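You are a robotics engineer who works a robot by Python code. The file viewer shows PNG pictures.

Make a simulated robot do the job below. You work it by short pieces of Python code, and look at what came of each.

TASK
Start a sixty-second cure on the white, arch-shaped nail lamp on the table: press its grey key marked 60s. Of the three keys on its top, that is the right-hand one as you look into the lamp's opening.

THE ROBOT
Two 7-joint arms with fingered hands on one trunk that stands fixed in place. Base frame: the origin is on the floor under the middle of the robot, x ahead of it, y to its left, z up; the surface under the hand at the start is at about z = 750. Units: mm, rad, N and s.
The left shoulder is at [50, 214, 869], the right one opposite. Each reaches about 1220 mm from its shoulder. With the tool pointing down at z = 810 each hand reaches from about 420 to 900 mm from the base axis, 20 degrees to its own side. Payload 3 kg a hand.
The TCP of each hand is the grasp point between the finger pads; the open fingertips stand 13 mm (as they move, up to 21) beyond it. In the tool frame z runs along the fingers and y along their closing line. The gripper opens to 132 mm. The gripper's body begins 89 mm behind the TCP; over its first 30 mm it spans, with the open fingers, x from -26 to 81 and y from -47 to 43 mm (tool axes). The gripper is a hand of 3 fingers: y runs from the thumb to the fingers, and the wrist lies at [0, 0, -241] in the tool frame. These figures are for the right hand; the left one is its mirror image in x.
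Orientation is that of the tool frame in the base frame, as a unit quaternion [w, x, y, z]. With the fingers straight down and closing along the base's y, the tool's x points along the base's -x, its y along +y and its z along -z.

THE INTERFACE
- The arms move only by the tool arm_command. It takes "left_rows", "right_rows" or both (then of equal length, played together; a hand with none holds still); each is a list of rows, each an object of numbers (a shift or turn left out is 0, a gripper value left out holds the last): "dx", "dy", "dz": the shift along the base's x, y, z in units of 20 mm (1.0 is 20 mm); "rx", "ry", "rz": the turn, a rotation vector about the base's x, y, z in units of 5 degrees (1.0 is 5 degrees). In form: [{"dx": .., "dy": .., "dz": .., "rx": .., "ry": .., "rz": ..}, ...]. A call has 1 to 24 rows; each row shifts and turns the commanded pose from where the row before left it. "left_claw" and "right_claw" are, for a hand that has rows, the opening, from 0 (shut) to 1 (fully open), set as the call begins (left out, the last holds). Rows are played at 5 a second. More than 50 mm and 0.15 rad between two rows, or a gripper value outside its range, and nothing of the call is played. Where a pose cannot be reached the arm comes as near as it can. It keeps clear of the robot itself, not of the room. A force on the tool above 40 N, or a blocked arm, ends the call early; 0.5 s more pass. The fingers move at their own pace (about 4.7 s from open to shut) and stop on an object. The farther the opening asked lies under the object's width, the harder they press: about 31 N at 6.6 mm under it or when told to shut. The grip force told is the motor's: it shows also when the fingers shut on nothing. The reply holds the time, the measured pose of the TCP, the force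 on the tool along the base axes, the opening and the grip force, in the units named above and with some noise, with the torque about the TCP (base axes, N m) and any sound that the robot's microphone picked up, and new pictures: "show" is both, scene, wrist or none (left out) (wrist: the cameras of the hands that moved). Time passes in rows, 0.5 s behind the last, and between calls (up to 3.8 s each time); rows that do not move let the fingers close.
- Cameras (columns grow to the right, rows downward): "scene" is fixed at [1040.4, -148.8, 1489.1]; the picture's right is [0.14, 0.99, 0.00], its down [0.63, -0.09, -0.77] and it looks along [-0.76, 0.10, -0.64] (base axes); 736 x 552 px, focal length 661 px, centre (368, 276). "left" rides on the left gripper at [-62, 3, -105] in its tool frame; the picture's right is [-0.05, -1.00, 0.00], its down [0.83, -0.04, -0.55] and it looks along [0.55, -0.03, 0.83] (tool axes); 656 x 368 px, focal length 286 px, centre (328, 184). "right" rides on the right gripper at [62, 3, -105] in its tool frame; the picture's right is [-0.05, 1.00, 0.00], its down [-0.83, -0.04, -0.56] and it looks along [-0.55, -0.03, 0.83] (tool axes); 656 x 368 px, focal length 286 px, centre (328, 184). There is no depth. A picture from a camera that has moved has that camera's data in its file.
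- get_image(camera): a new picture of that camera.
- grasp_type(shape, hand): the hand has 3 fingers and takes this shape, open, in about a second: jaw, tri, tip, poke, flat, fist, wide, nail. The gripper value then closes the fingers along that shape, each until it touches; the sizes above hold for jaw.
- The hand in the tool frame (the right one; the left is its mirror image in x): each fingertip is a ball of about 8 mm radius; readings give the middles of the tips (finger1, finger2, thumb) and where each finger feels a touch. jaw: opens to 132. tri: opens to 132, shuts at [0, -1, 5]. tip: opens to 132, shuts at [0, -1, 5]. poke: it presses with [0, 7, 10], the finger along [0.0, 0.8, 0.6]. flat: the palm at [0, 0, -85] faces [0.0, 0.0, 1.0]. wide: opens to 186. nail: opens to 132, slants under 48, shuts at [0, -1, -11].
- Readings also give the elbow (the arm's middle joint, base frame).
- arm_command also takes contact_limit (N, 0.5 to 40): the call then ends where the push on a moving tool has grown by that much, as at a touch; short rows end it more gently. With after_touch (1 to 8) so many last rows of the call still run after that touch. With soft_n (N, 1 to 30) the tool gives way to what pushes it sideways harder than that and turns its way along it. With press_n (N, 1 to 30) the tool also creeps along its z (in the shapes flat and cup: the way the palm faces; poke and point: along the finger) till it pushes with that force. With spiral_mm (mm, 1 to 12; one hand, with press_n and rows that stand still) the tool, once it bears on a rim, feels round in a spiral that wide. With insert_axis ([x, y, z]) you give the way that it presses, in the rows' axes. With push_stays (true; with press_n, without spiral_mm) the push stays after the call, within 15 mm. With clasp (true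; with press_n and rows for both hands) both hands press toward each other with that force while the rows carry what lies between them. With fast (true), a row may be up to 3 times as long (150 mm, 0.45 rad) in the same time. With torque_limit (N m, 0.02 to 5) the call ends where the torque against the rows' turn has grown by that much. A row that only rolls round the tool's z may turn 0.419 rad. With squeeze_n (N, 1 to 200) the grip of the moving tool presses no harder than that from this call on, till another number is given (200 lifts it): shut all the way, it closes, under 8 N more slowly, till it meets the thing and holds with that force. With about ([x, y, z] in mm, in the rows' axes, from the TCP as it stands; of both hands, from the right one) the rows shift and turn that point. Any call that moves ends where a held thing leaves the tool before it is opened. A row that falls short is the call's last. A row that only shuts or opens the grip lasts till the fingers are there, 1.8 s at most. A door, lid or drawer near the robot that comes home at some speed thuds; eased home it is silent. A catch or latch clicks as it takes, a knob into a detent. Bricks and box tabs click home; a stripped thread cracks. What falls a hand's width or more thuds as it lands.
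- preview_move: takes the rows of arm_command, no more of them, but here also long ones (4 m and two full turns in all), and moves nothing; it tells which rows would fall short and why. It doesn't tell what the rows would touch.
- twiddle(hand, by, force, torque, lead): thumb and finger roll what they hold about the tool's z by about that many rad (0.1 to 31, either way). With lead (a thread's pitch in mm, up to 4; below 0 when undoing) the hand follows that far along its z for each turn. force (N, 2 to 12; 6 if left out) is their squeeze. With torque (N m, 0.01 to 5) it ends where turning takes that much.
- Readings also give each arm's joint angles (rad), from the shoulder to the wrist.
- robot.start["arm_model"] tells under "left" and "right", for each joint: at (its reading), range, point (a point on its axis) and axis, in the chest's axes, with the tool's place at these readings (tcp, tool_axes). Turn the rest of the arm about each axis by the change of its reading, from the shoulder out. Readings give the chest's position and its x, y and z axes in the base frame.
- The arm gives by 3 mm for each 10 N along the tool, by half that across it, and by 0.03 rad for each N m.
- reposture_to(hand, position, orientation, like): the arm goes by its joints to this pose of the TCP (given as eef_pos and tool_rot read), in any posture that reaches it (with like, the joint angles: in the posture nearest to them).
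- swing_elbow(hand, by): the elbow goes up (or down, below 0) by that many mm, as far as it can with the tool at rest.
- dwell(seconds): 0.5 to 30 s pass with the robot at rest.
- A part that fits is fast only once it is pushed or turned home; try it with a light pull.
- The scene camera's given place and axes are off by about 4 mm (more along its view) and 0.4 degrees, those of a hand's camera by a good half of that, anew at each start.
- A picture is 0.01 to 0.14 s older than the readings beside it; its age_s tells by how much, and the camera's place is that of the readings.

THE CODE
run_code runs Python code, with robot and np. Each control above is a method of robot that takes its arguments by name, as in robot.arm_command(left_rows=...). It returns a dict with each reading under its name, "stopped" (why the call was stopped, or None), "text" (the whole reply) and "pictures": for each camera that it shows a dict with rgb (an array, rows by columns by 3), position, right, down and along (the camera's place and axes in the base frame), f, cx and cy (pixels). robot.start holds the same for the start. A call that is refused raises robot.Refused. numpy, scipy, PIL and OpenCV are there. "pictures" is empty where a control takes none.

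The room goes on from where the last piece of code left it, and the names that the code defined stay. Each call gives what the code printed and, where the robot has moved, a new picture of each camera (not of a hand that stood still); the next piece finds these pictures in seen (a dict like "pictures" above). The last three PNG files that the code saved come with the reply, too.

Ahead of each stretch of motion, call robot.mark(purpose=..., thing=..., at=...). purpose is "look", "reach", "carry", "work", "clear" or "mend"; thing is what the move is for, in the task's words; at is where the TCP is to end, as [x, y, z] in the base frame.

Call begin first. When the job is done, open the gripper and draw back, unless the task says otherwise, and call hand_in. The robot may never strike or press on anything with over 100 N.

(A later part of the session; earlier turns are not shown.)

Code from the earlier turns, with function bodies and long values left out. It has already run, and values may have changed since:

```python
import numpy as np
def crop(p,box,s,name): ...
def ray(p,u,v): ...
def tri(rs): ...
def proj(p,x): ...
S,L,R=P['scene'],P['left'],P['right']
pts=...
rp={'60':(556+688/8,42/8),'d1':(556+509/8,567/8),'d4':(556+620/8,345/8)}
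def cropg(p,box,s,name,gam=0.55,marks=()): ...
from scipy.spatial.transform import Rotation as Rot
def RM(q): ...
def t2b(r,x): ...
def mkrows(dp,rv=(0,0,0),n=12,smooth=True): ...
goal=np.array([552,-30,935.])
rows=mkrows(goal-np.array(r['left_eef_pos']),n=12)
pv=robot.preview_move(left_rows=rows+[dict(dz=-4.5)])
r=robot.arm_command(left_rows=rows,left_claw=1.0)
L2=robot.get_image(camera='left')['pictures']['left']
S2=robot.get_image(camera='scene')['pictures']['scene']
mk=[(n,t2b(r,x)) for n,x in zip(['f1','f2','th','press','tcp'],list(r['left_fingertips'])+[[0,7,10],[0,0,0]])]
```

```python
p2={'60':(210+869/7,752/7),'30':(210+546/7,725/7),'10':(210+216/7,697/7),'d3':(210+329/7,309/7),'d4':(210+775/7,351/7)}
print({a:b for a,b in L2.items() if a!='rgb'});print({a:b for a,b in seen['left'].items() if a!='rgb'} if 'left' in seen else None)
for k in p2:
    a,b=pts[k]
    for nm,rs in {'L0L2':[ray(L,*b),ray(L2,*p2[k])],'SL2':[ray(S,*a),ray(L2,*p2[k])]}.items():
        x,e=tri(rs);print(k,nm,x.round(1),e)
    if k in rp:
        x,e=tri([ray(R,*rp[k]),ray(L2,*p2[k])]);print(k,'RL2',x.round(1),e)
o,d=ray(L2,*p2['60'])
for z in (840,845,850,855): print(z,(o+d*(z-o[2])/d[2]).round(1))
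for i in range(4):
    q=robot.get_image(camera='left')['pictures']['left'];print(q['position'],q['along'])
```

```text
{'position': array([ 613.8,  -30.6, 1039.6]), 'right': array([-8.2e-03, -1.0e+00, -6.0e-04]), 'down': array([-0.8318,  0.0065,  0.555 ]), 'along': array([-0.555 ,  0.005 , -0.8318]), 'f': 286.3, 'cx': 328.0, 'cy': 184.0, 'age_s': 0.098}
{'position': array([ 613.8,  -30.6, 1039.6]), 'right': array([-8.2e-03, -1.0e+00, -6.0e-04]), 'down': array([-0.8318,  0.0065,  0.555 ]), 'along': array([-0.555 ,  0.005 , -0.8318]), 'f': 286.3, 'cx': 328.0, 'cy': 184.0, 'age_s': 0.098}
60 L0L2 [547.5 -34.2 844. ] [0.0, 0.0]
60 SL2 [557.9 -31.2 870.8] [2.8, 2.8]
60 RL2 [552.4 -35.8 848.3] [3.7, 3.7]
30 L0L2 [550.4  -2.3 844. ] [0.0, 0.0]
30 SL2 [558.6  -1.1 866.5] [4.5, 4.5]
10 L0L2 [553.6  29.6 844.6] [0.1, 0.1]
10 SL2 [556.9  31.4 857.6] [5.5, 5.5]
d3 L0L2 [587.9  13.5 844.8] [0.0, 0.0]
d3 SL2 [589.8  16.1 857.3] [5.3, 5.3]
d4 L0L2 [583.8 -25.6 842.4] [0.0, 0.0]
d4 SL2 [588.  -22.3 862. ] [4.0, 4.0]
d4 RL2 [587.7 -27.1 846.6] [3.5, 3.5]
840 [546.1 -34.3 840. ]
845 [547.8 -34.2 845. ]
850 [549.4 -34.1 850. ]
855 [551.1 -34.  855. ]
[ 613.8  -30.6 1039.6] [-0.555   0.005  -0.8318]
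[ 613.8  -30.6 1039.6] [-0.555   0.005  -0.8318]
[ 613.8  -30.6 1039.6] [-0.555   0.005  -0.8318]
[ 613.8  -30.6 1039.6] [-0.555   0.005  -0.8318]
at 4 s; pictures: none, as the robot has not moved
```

```python
key=np.array([548.5,-34.5,846.])
R0=RM(r['left_tool_rot']);rv=np.radians([12,0,0]);R1=Rot.from_rotvec(rv).as_matrix()@R0
th=np.array([0,-75,4.])
hover=key+[0,0,8+18]-R1@th
print(hover)
rows=mkrows(hover-goal,rv,n=7)
print(robot.preview_move(left_rows=rows+[dict(dz=-1.4)])['text'])
robot.mark(purpose="mend",thing="free a finger to press the 60s key",at=goal.tolist())
r=robot.grasp_type(shape="jaw",hand="left");print(r['text'])
```

```text
[552.98834152  37.93562566 891.33739707]
every row is in reach
left fingertips at the last pose, as now bent (base frame): [[565.0, 50.0, 889.0], [541.0, 52.0, 889.0], [554.0, 61.0, 888.0]]
clock: 5.3
left_eef_pos: [550.9, -29.5, 936.3]
left_tool_rot: [0.0, 0.03, 1.0, -0.001]
left_wrist_force: [0.5, 0.5, -1.1]
left_wrist_torque: [0.0, 0.01, 0.01]
left_opening: 132.0
left_grasp_force: 0.1
left_shape: jaw
left_fingertips: [[-12.0, 75.4, 3.9], [12.3, 74.8, 6.0], [0.2, -72.4, 6.1]]
left_joint angles: [-0.311, 0.162, -0.138, 0.379, 0.269, 0.379, 1.84]
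left_elbow: [353.7, 37.8, 1360.0]
right_eef_pos: [572.4, -351.4, 1075.8]
right_tool_rot: [0.0, 0.03, 1.0, -0.001]
right_wrist_force: [0.6, -0.5, 0.4]
right_wrist_torque: [0.0, 0.02, -0.01]
right_opening: 131.9
right_grasp_force: 0.2
right_shape: jaw
right_fingertips: [[11.4, 74.3, 5.2], [-12.3, 74.7, 5.1], [0.2, -75.0, 4.6]]
right_joint angles: [0.319, 0.126, -0.045, 0.312, 0.086, 0.504, -1.801]
right_elbow: [339.2, -282.7, 1431.2]
chest position: [-1.4, 0.6, 954.9]
chest axes: [[1.0, 0.0, 0.0], [0.0, 1.0, 0.0], [0.0, 0.0, 1.0]]
at 5 s; pictures: scene, left
```

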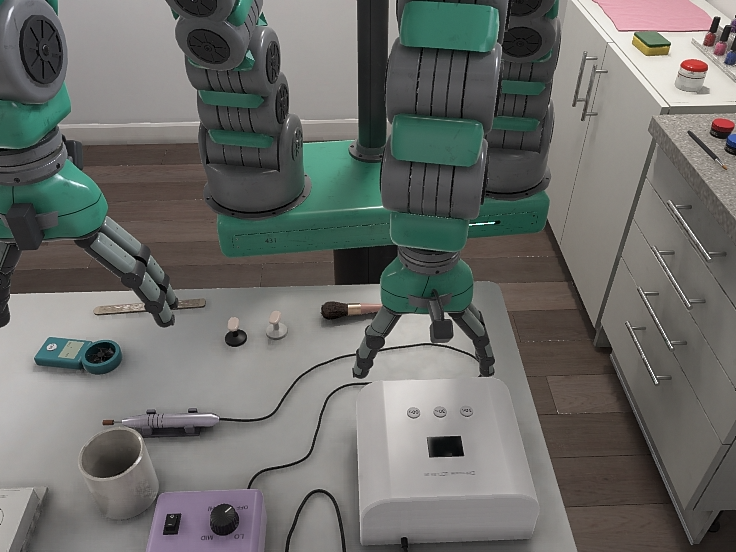

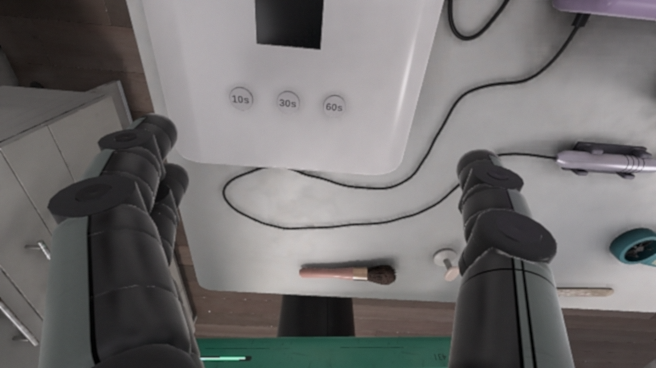

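```python
th=np.array([0,-73,5.5])
hover=key+[0,0,8+18]-R1@th
rows=mkrows(hover-goal,rv,n=7)
robot.mark(purpose="reach",thing="grey 60s key of the nail lamp",at=hover.round(1).tolist())
r=robot.arm_command(left_rows=rows);print(r['text'])
print([t2b(r,x).round(1) for x in r['left_fingertips']])
L3=robot.get_image(camera='left')['pictures']['left'];S3=robot.get_image(camera='scene')['pictures']['scene'];R3=robot.get_image(camera='right')['pictures']['right']
tb=t2b(r,r['left_fingertips'][2])
mk=[('th',tb),('key',key),('under',[tb[0],tb[1],key[2]])]
cropg(L3,(340,70,580,240),5,'a.png',gam=0.8,marks=mk)
cropg(S3,(380,350,490,440),10,'b.png',gam=0.8,marks=mk)
```

```text
clock: 7.2
left_eef_pos: [551.0, 35.2, 892.3]
left_tool_rot: [-0.003, 0.029, 0.994, 0.103]
left_wrist_force: [-0.1, -0.9, -0.7]
left_wrist_torque: [0.02, 0.03, 0.02]
left_opening: 131.3
left_grasp_force: 0.0
left_shape: jaw
left_fingertips: [[-12.3, 74.0, 5.7], [12.4, 73.4, 5.6], [-0.4, -75.5, 3.9]]
left_joint angles: [-0.251, 0.175, -0.222, 0.394, 0.22, 0.367, 1.868]
left_elbow: [362.7, 16.3, 1330.0]
right_eef_pos: [572.3, -351.4, 1075.7]
right_tool_rot: [0.0, 0.03, 1.0, -0.001]
right_wrist_force: [0.0, -0.3, 0.1]
right_wrist_torque: [0.02, -0.01, -0.01]
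right_opening: 131.9
right_grasp_force: 0.1
right_shape: jaw
right_fingertips: [[11.4, 74.3, 5.2], [-12.3, 74.7, 5.1], [0.2, -75.0, 4.6]]
right_joint angles: [0.319, 0.126, -0.045, 0.312, 0.086, 0.504, -1.801]
right_elbow: [339.2, -282.7, 1431.2]
left joints allow a turn about the tool's z of: [5.411, -1.222]
chest position: [-1.4, 0.6, 954.9]
chest axes: [[1.0, 0.0, 0.0], [0.0, 1.0, 0.0], [0.0, 0.0, 1.0]]
[array([567.6, 108. , 901.7]), array([542.9, 108.8, 902. ]), array([547. , -37.8, 873. ])]
at 7 s; pictures: scene, left, a.png, b.png
```

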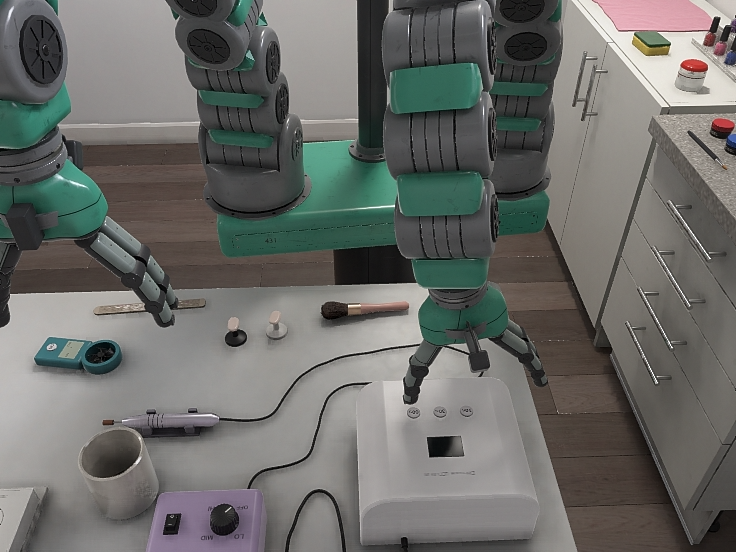

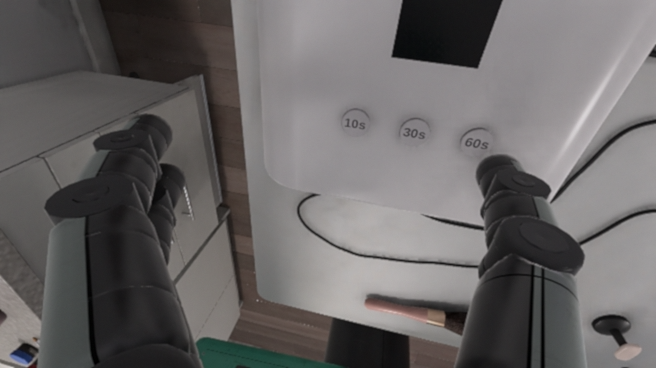

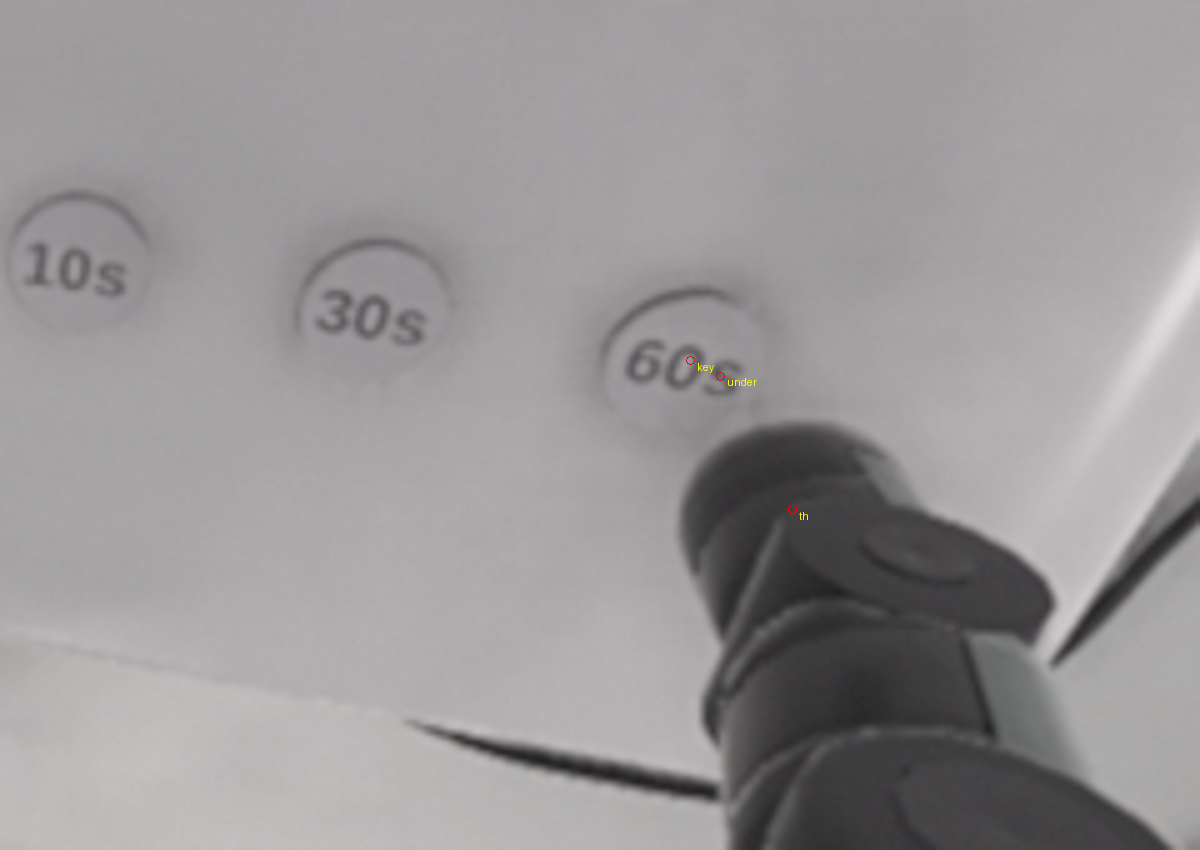

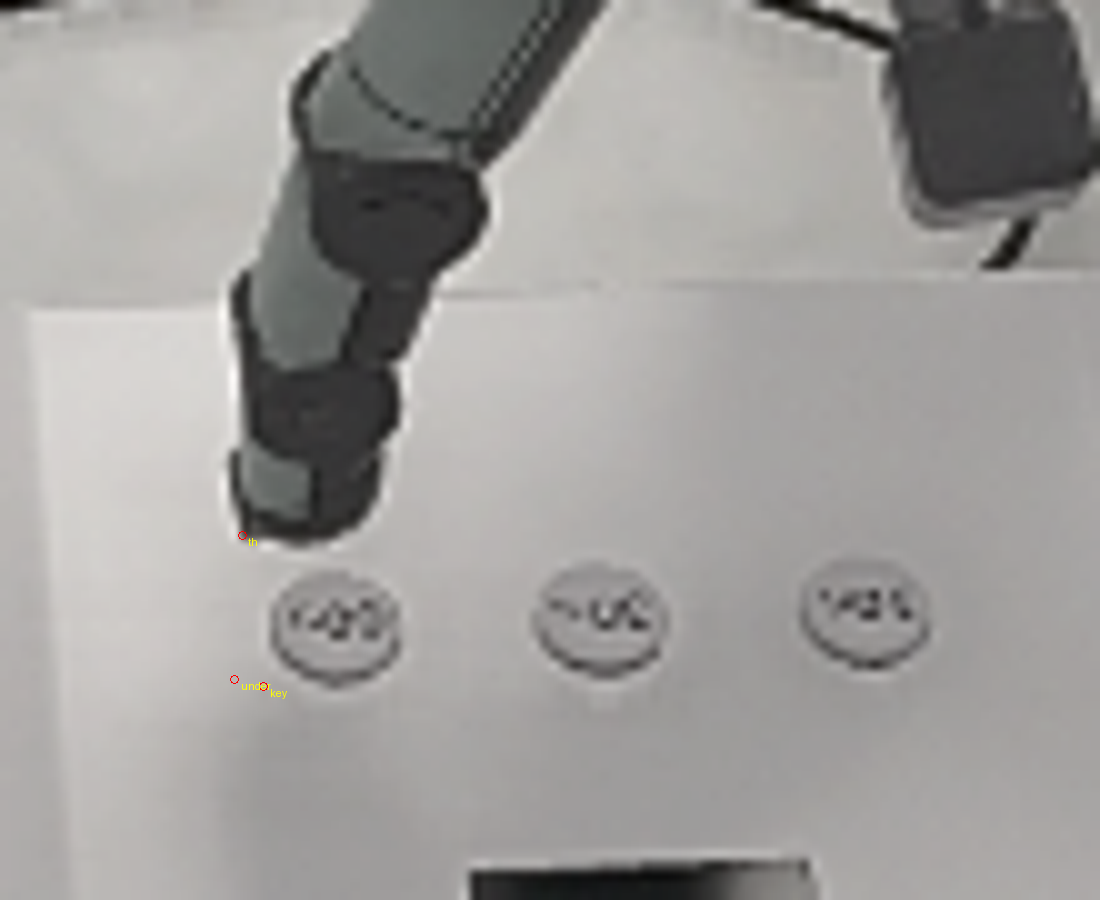

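```python
print(tri([ray(L,*pts['60'][1]),ray(L2,*p2['60']),ray(L3,340+683/5,70+367/5)]))
key=np.array([548.2,-34.0,845.5])
d=key+[0,0,8]-tb;print(d)
robot.mark(purpose="work",thing="press the grey 60s key of the nail lamp",at=(np.array(r['left_eef_pos'])+d+[0,0,-2]).round(1).tolist())
rows=mkrows([d[0],d[1],-13],n=3,smooth=False)+mkrows([0,0,-15],n=10,smooth=False)+[dict(dz=0),dict(dz=0.4),dict(dz=0.6)]
r=robot.arm_command(left_rows=rows,contact_limit=6,after_touch=3);print(r['text'])
print([t2b(r,x).round(1) for x in r['left_fingertips']])
L4=robot.get_image(camera='left')['pictures']['left'];S4=robot.get_image(camera='scene')['pictures']['scene']
crop(L4,(300,0,580,220),4,'a.png');crop(S4,(340,340,560,552),5,'b.png')
```

```text
(array([547.41166074, -34.2401556 , 844.43987567]), [0.3, 0.1, 0.4])
[  1.20224914   3.79333954 -19.52373519]
clock: 10.9
left_eef_pos: [554.2, 40.7, 893.4]
left_tool_rot: [-0.002, 0.03, 0.994, 0.103]
left_wrist_force: [0.4, 0.7, 0.4]
left_wrist_torque: [0.0, 0.04, -0.01]
left_opening: 131.3
left_grasp_force: 0.0
left_shape: jaw
left_fingertips: [[-12.3, 74.0, 5.7], [12.4, 73.4, 5.6], [-0.4, -75.5, 3.9]]
left_joint angles: [-0.239, 0.175, -0.223, 0.394, 0.22, 0.367, 1.859]
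left_elbow: [360.6, 17.0, 1330.5]
right_eef_pos: [572.4, -351.4, 1075.8]
right_tool_rot: [0.0, 0.03, 1.0, -0.001]
right_wrist_force: [0.0, -0.5, -0.5]
right_wrist_torque: [-0.01, 0.0, 0.01]
right_opening: 131.9
right_grasp_force: 0.0
right_shape: jaw
right_fingertips: [[11.4, 74.3, 5.2], [-12.3, 74.7, 5.1], [0.2, -75.0, 4.6]]
right_joint angles: [0.319, 0.126, -0.045, 0.312, 0.086, 0.504, -1.801]
right_elbow: [339.2, -282.7, 1431.2]
left joints allow a turn about the tool's z of: [5.236, -1.222]
a touch in row 11; it went on from row 14
chest position: [-1.4, 0.6, 954.9]
chest axes: [[1.0, 0.0, 0.0], [0.0, 1.0, 0.0], [0.0, 0.0, 1.0]]
heard: click
[array([570.9, 113.4, 902.8]), array([546.2, 114.3, 903.1]), array([550.1, -32.3, 874.1])]
at 11 s; pictures: scene, left, a.png, b.png
```

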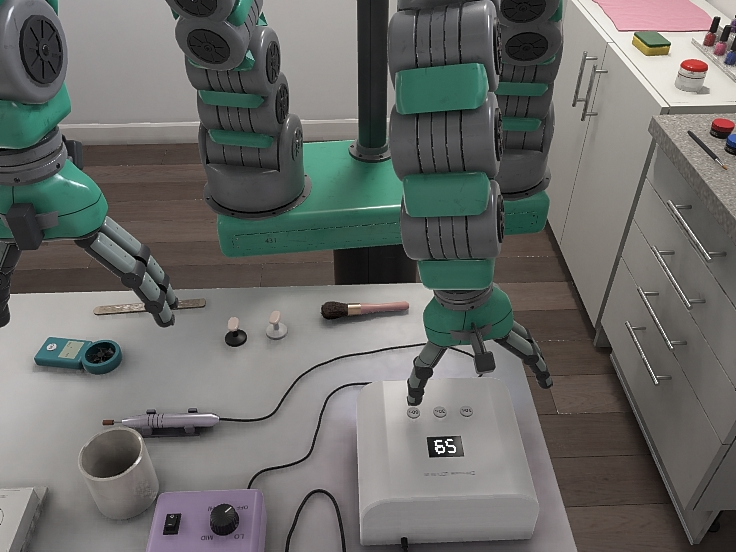

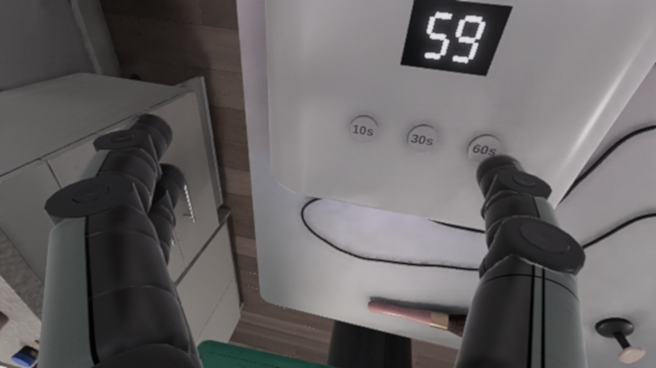

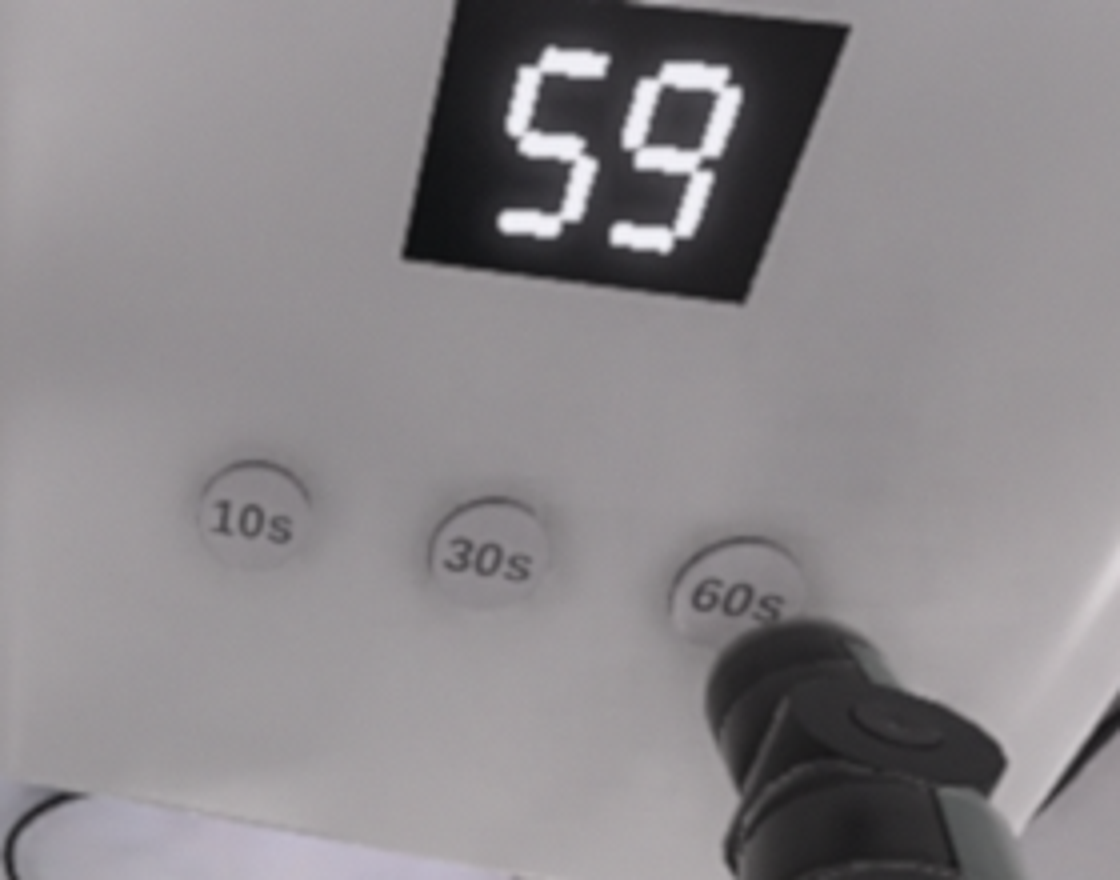

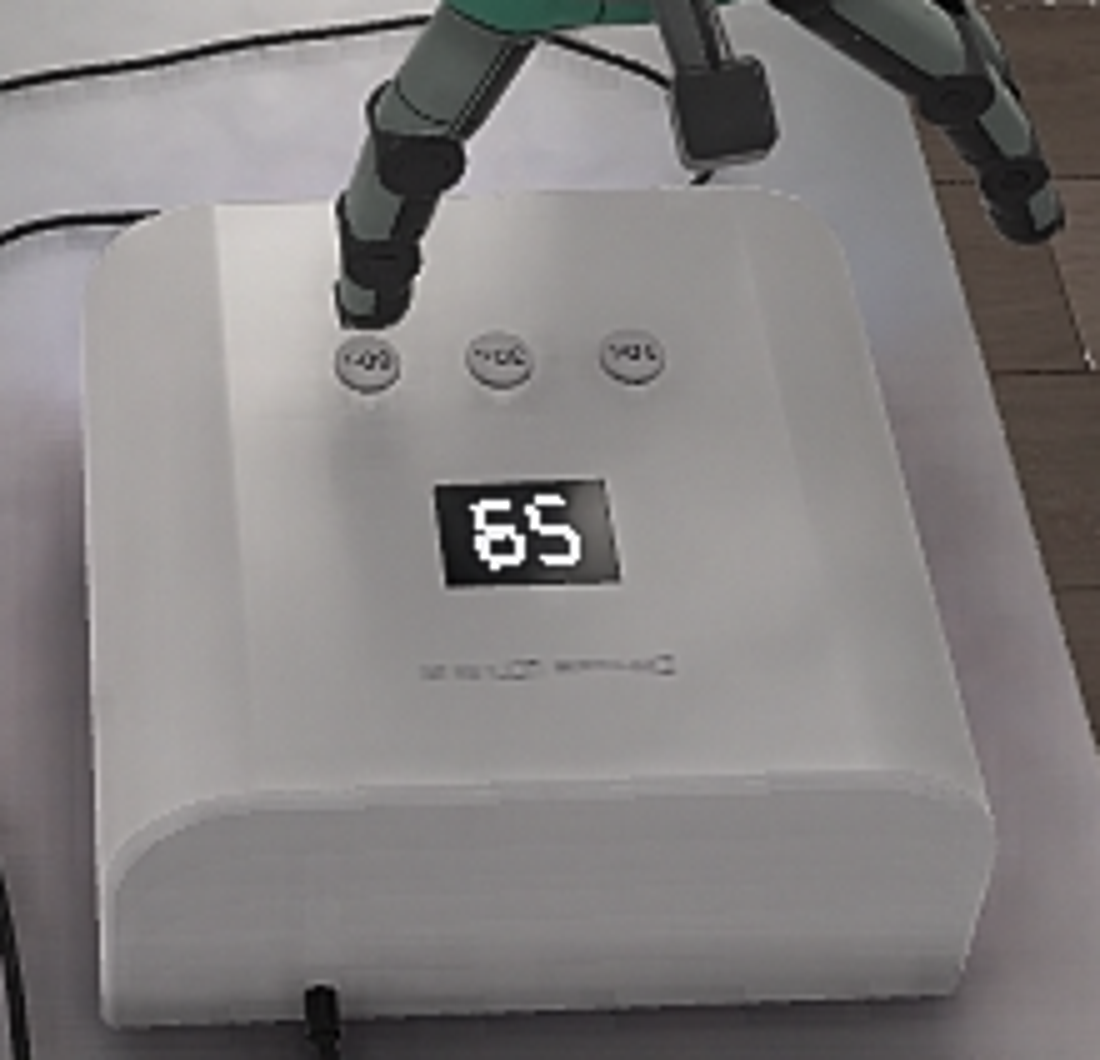

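```python
dp=np.array([10,45,150.])
robot.mark(purpose="clear",thing="nail lamp",at=(np.array(r['left_eef_pos'])+dp).round(1).tolist())
r=robot.arm_command(left_rows=mkrows(dp,-rv,n=8),left_claw=1.0);print(r['text'])
```

```text
clock: 12.9
left_eef_pos: [563.6, 86.8, 1043.0]
left_tool_rot: [0.002, 0.031, 1.0, 0.002]
left_wrist_force: [0.0, 0.8, -0.6]
left_wrist_torque: [0.0, 0.0, 0.0]
left_opening: 131.3
left_grasp_force: 0.1
left_shape: jaw
left_fingertips: [[-12.3, 74.0, 5.7], [12.4, 73.4, 5.6], [-0.4, -75.5, 3.9]]
left_joint angles: [-0.134, 0.117, -0.089, 0.349, 0.166, 0.463, 1.674]
left_elbow: [332.9, 124.3, 1420.8]
right_eef_pos: [572.3, -351.4, 1075.7]
right_tool_rot: [0.0, 0.03, 1.0, -0.001]
right_wrist_force: [0.0, 0.7, -0.4]
right_wrist_torque: [-0.01, -0.02, -0.02]
right_opening: 131.9
right_grasp_force: 0.1
right_shape: jaw
right_fingertips: [[11.4, 74.3, 5.2], [-12.3, 74.7, 5.1], [0.2, -75.0, 4.6]]
right_joint angles: [0.319, 0.126, -0.045, 0.312, 0.086, 0.504, -1.801]
right_elbow: [339.2, -282.7, 1431.2]
left joints allow a turn about the tool's z of: [5.061, -1.571]
chest position: [-1.4, 0.6, 954.9]
chest axes: [[1.0, 0.0, 0.0], [0.0, 1.0, 0.0], [0.0, 0.0, 1.0]]
at 13 s; pictures: scene, left
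```

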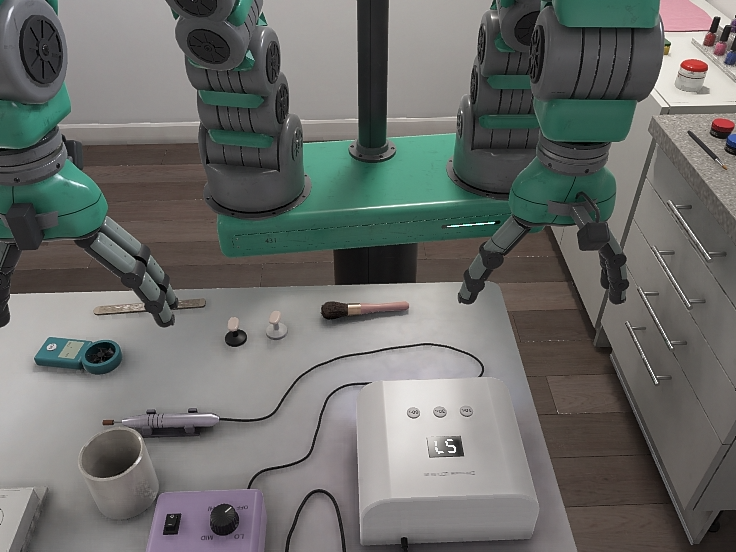

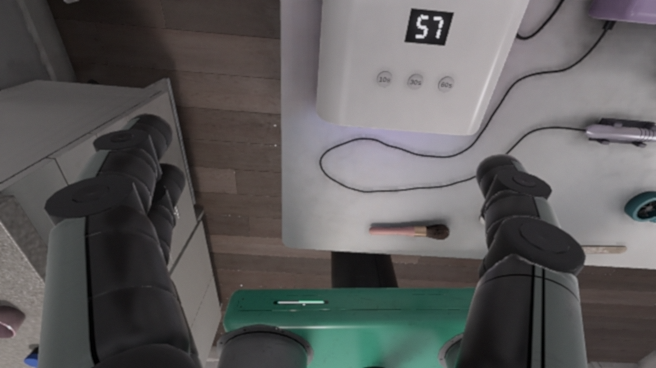

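Request:
hand_in()

```text
Handed in.
```

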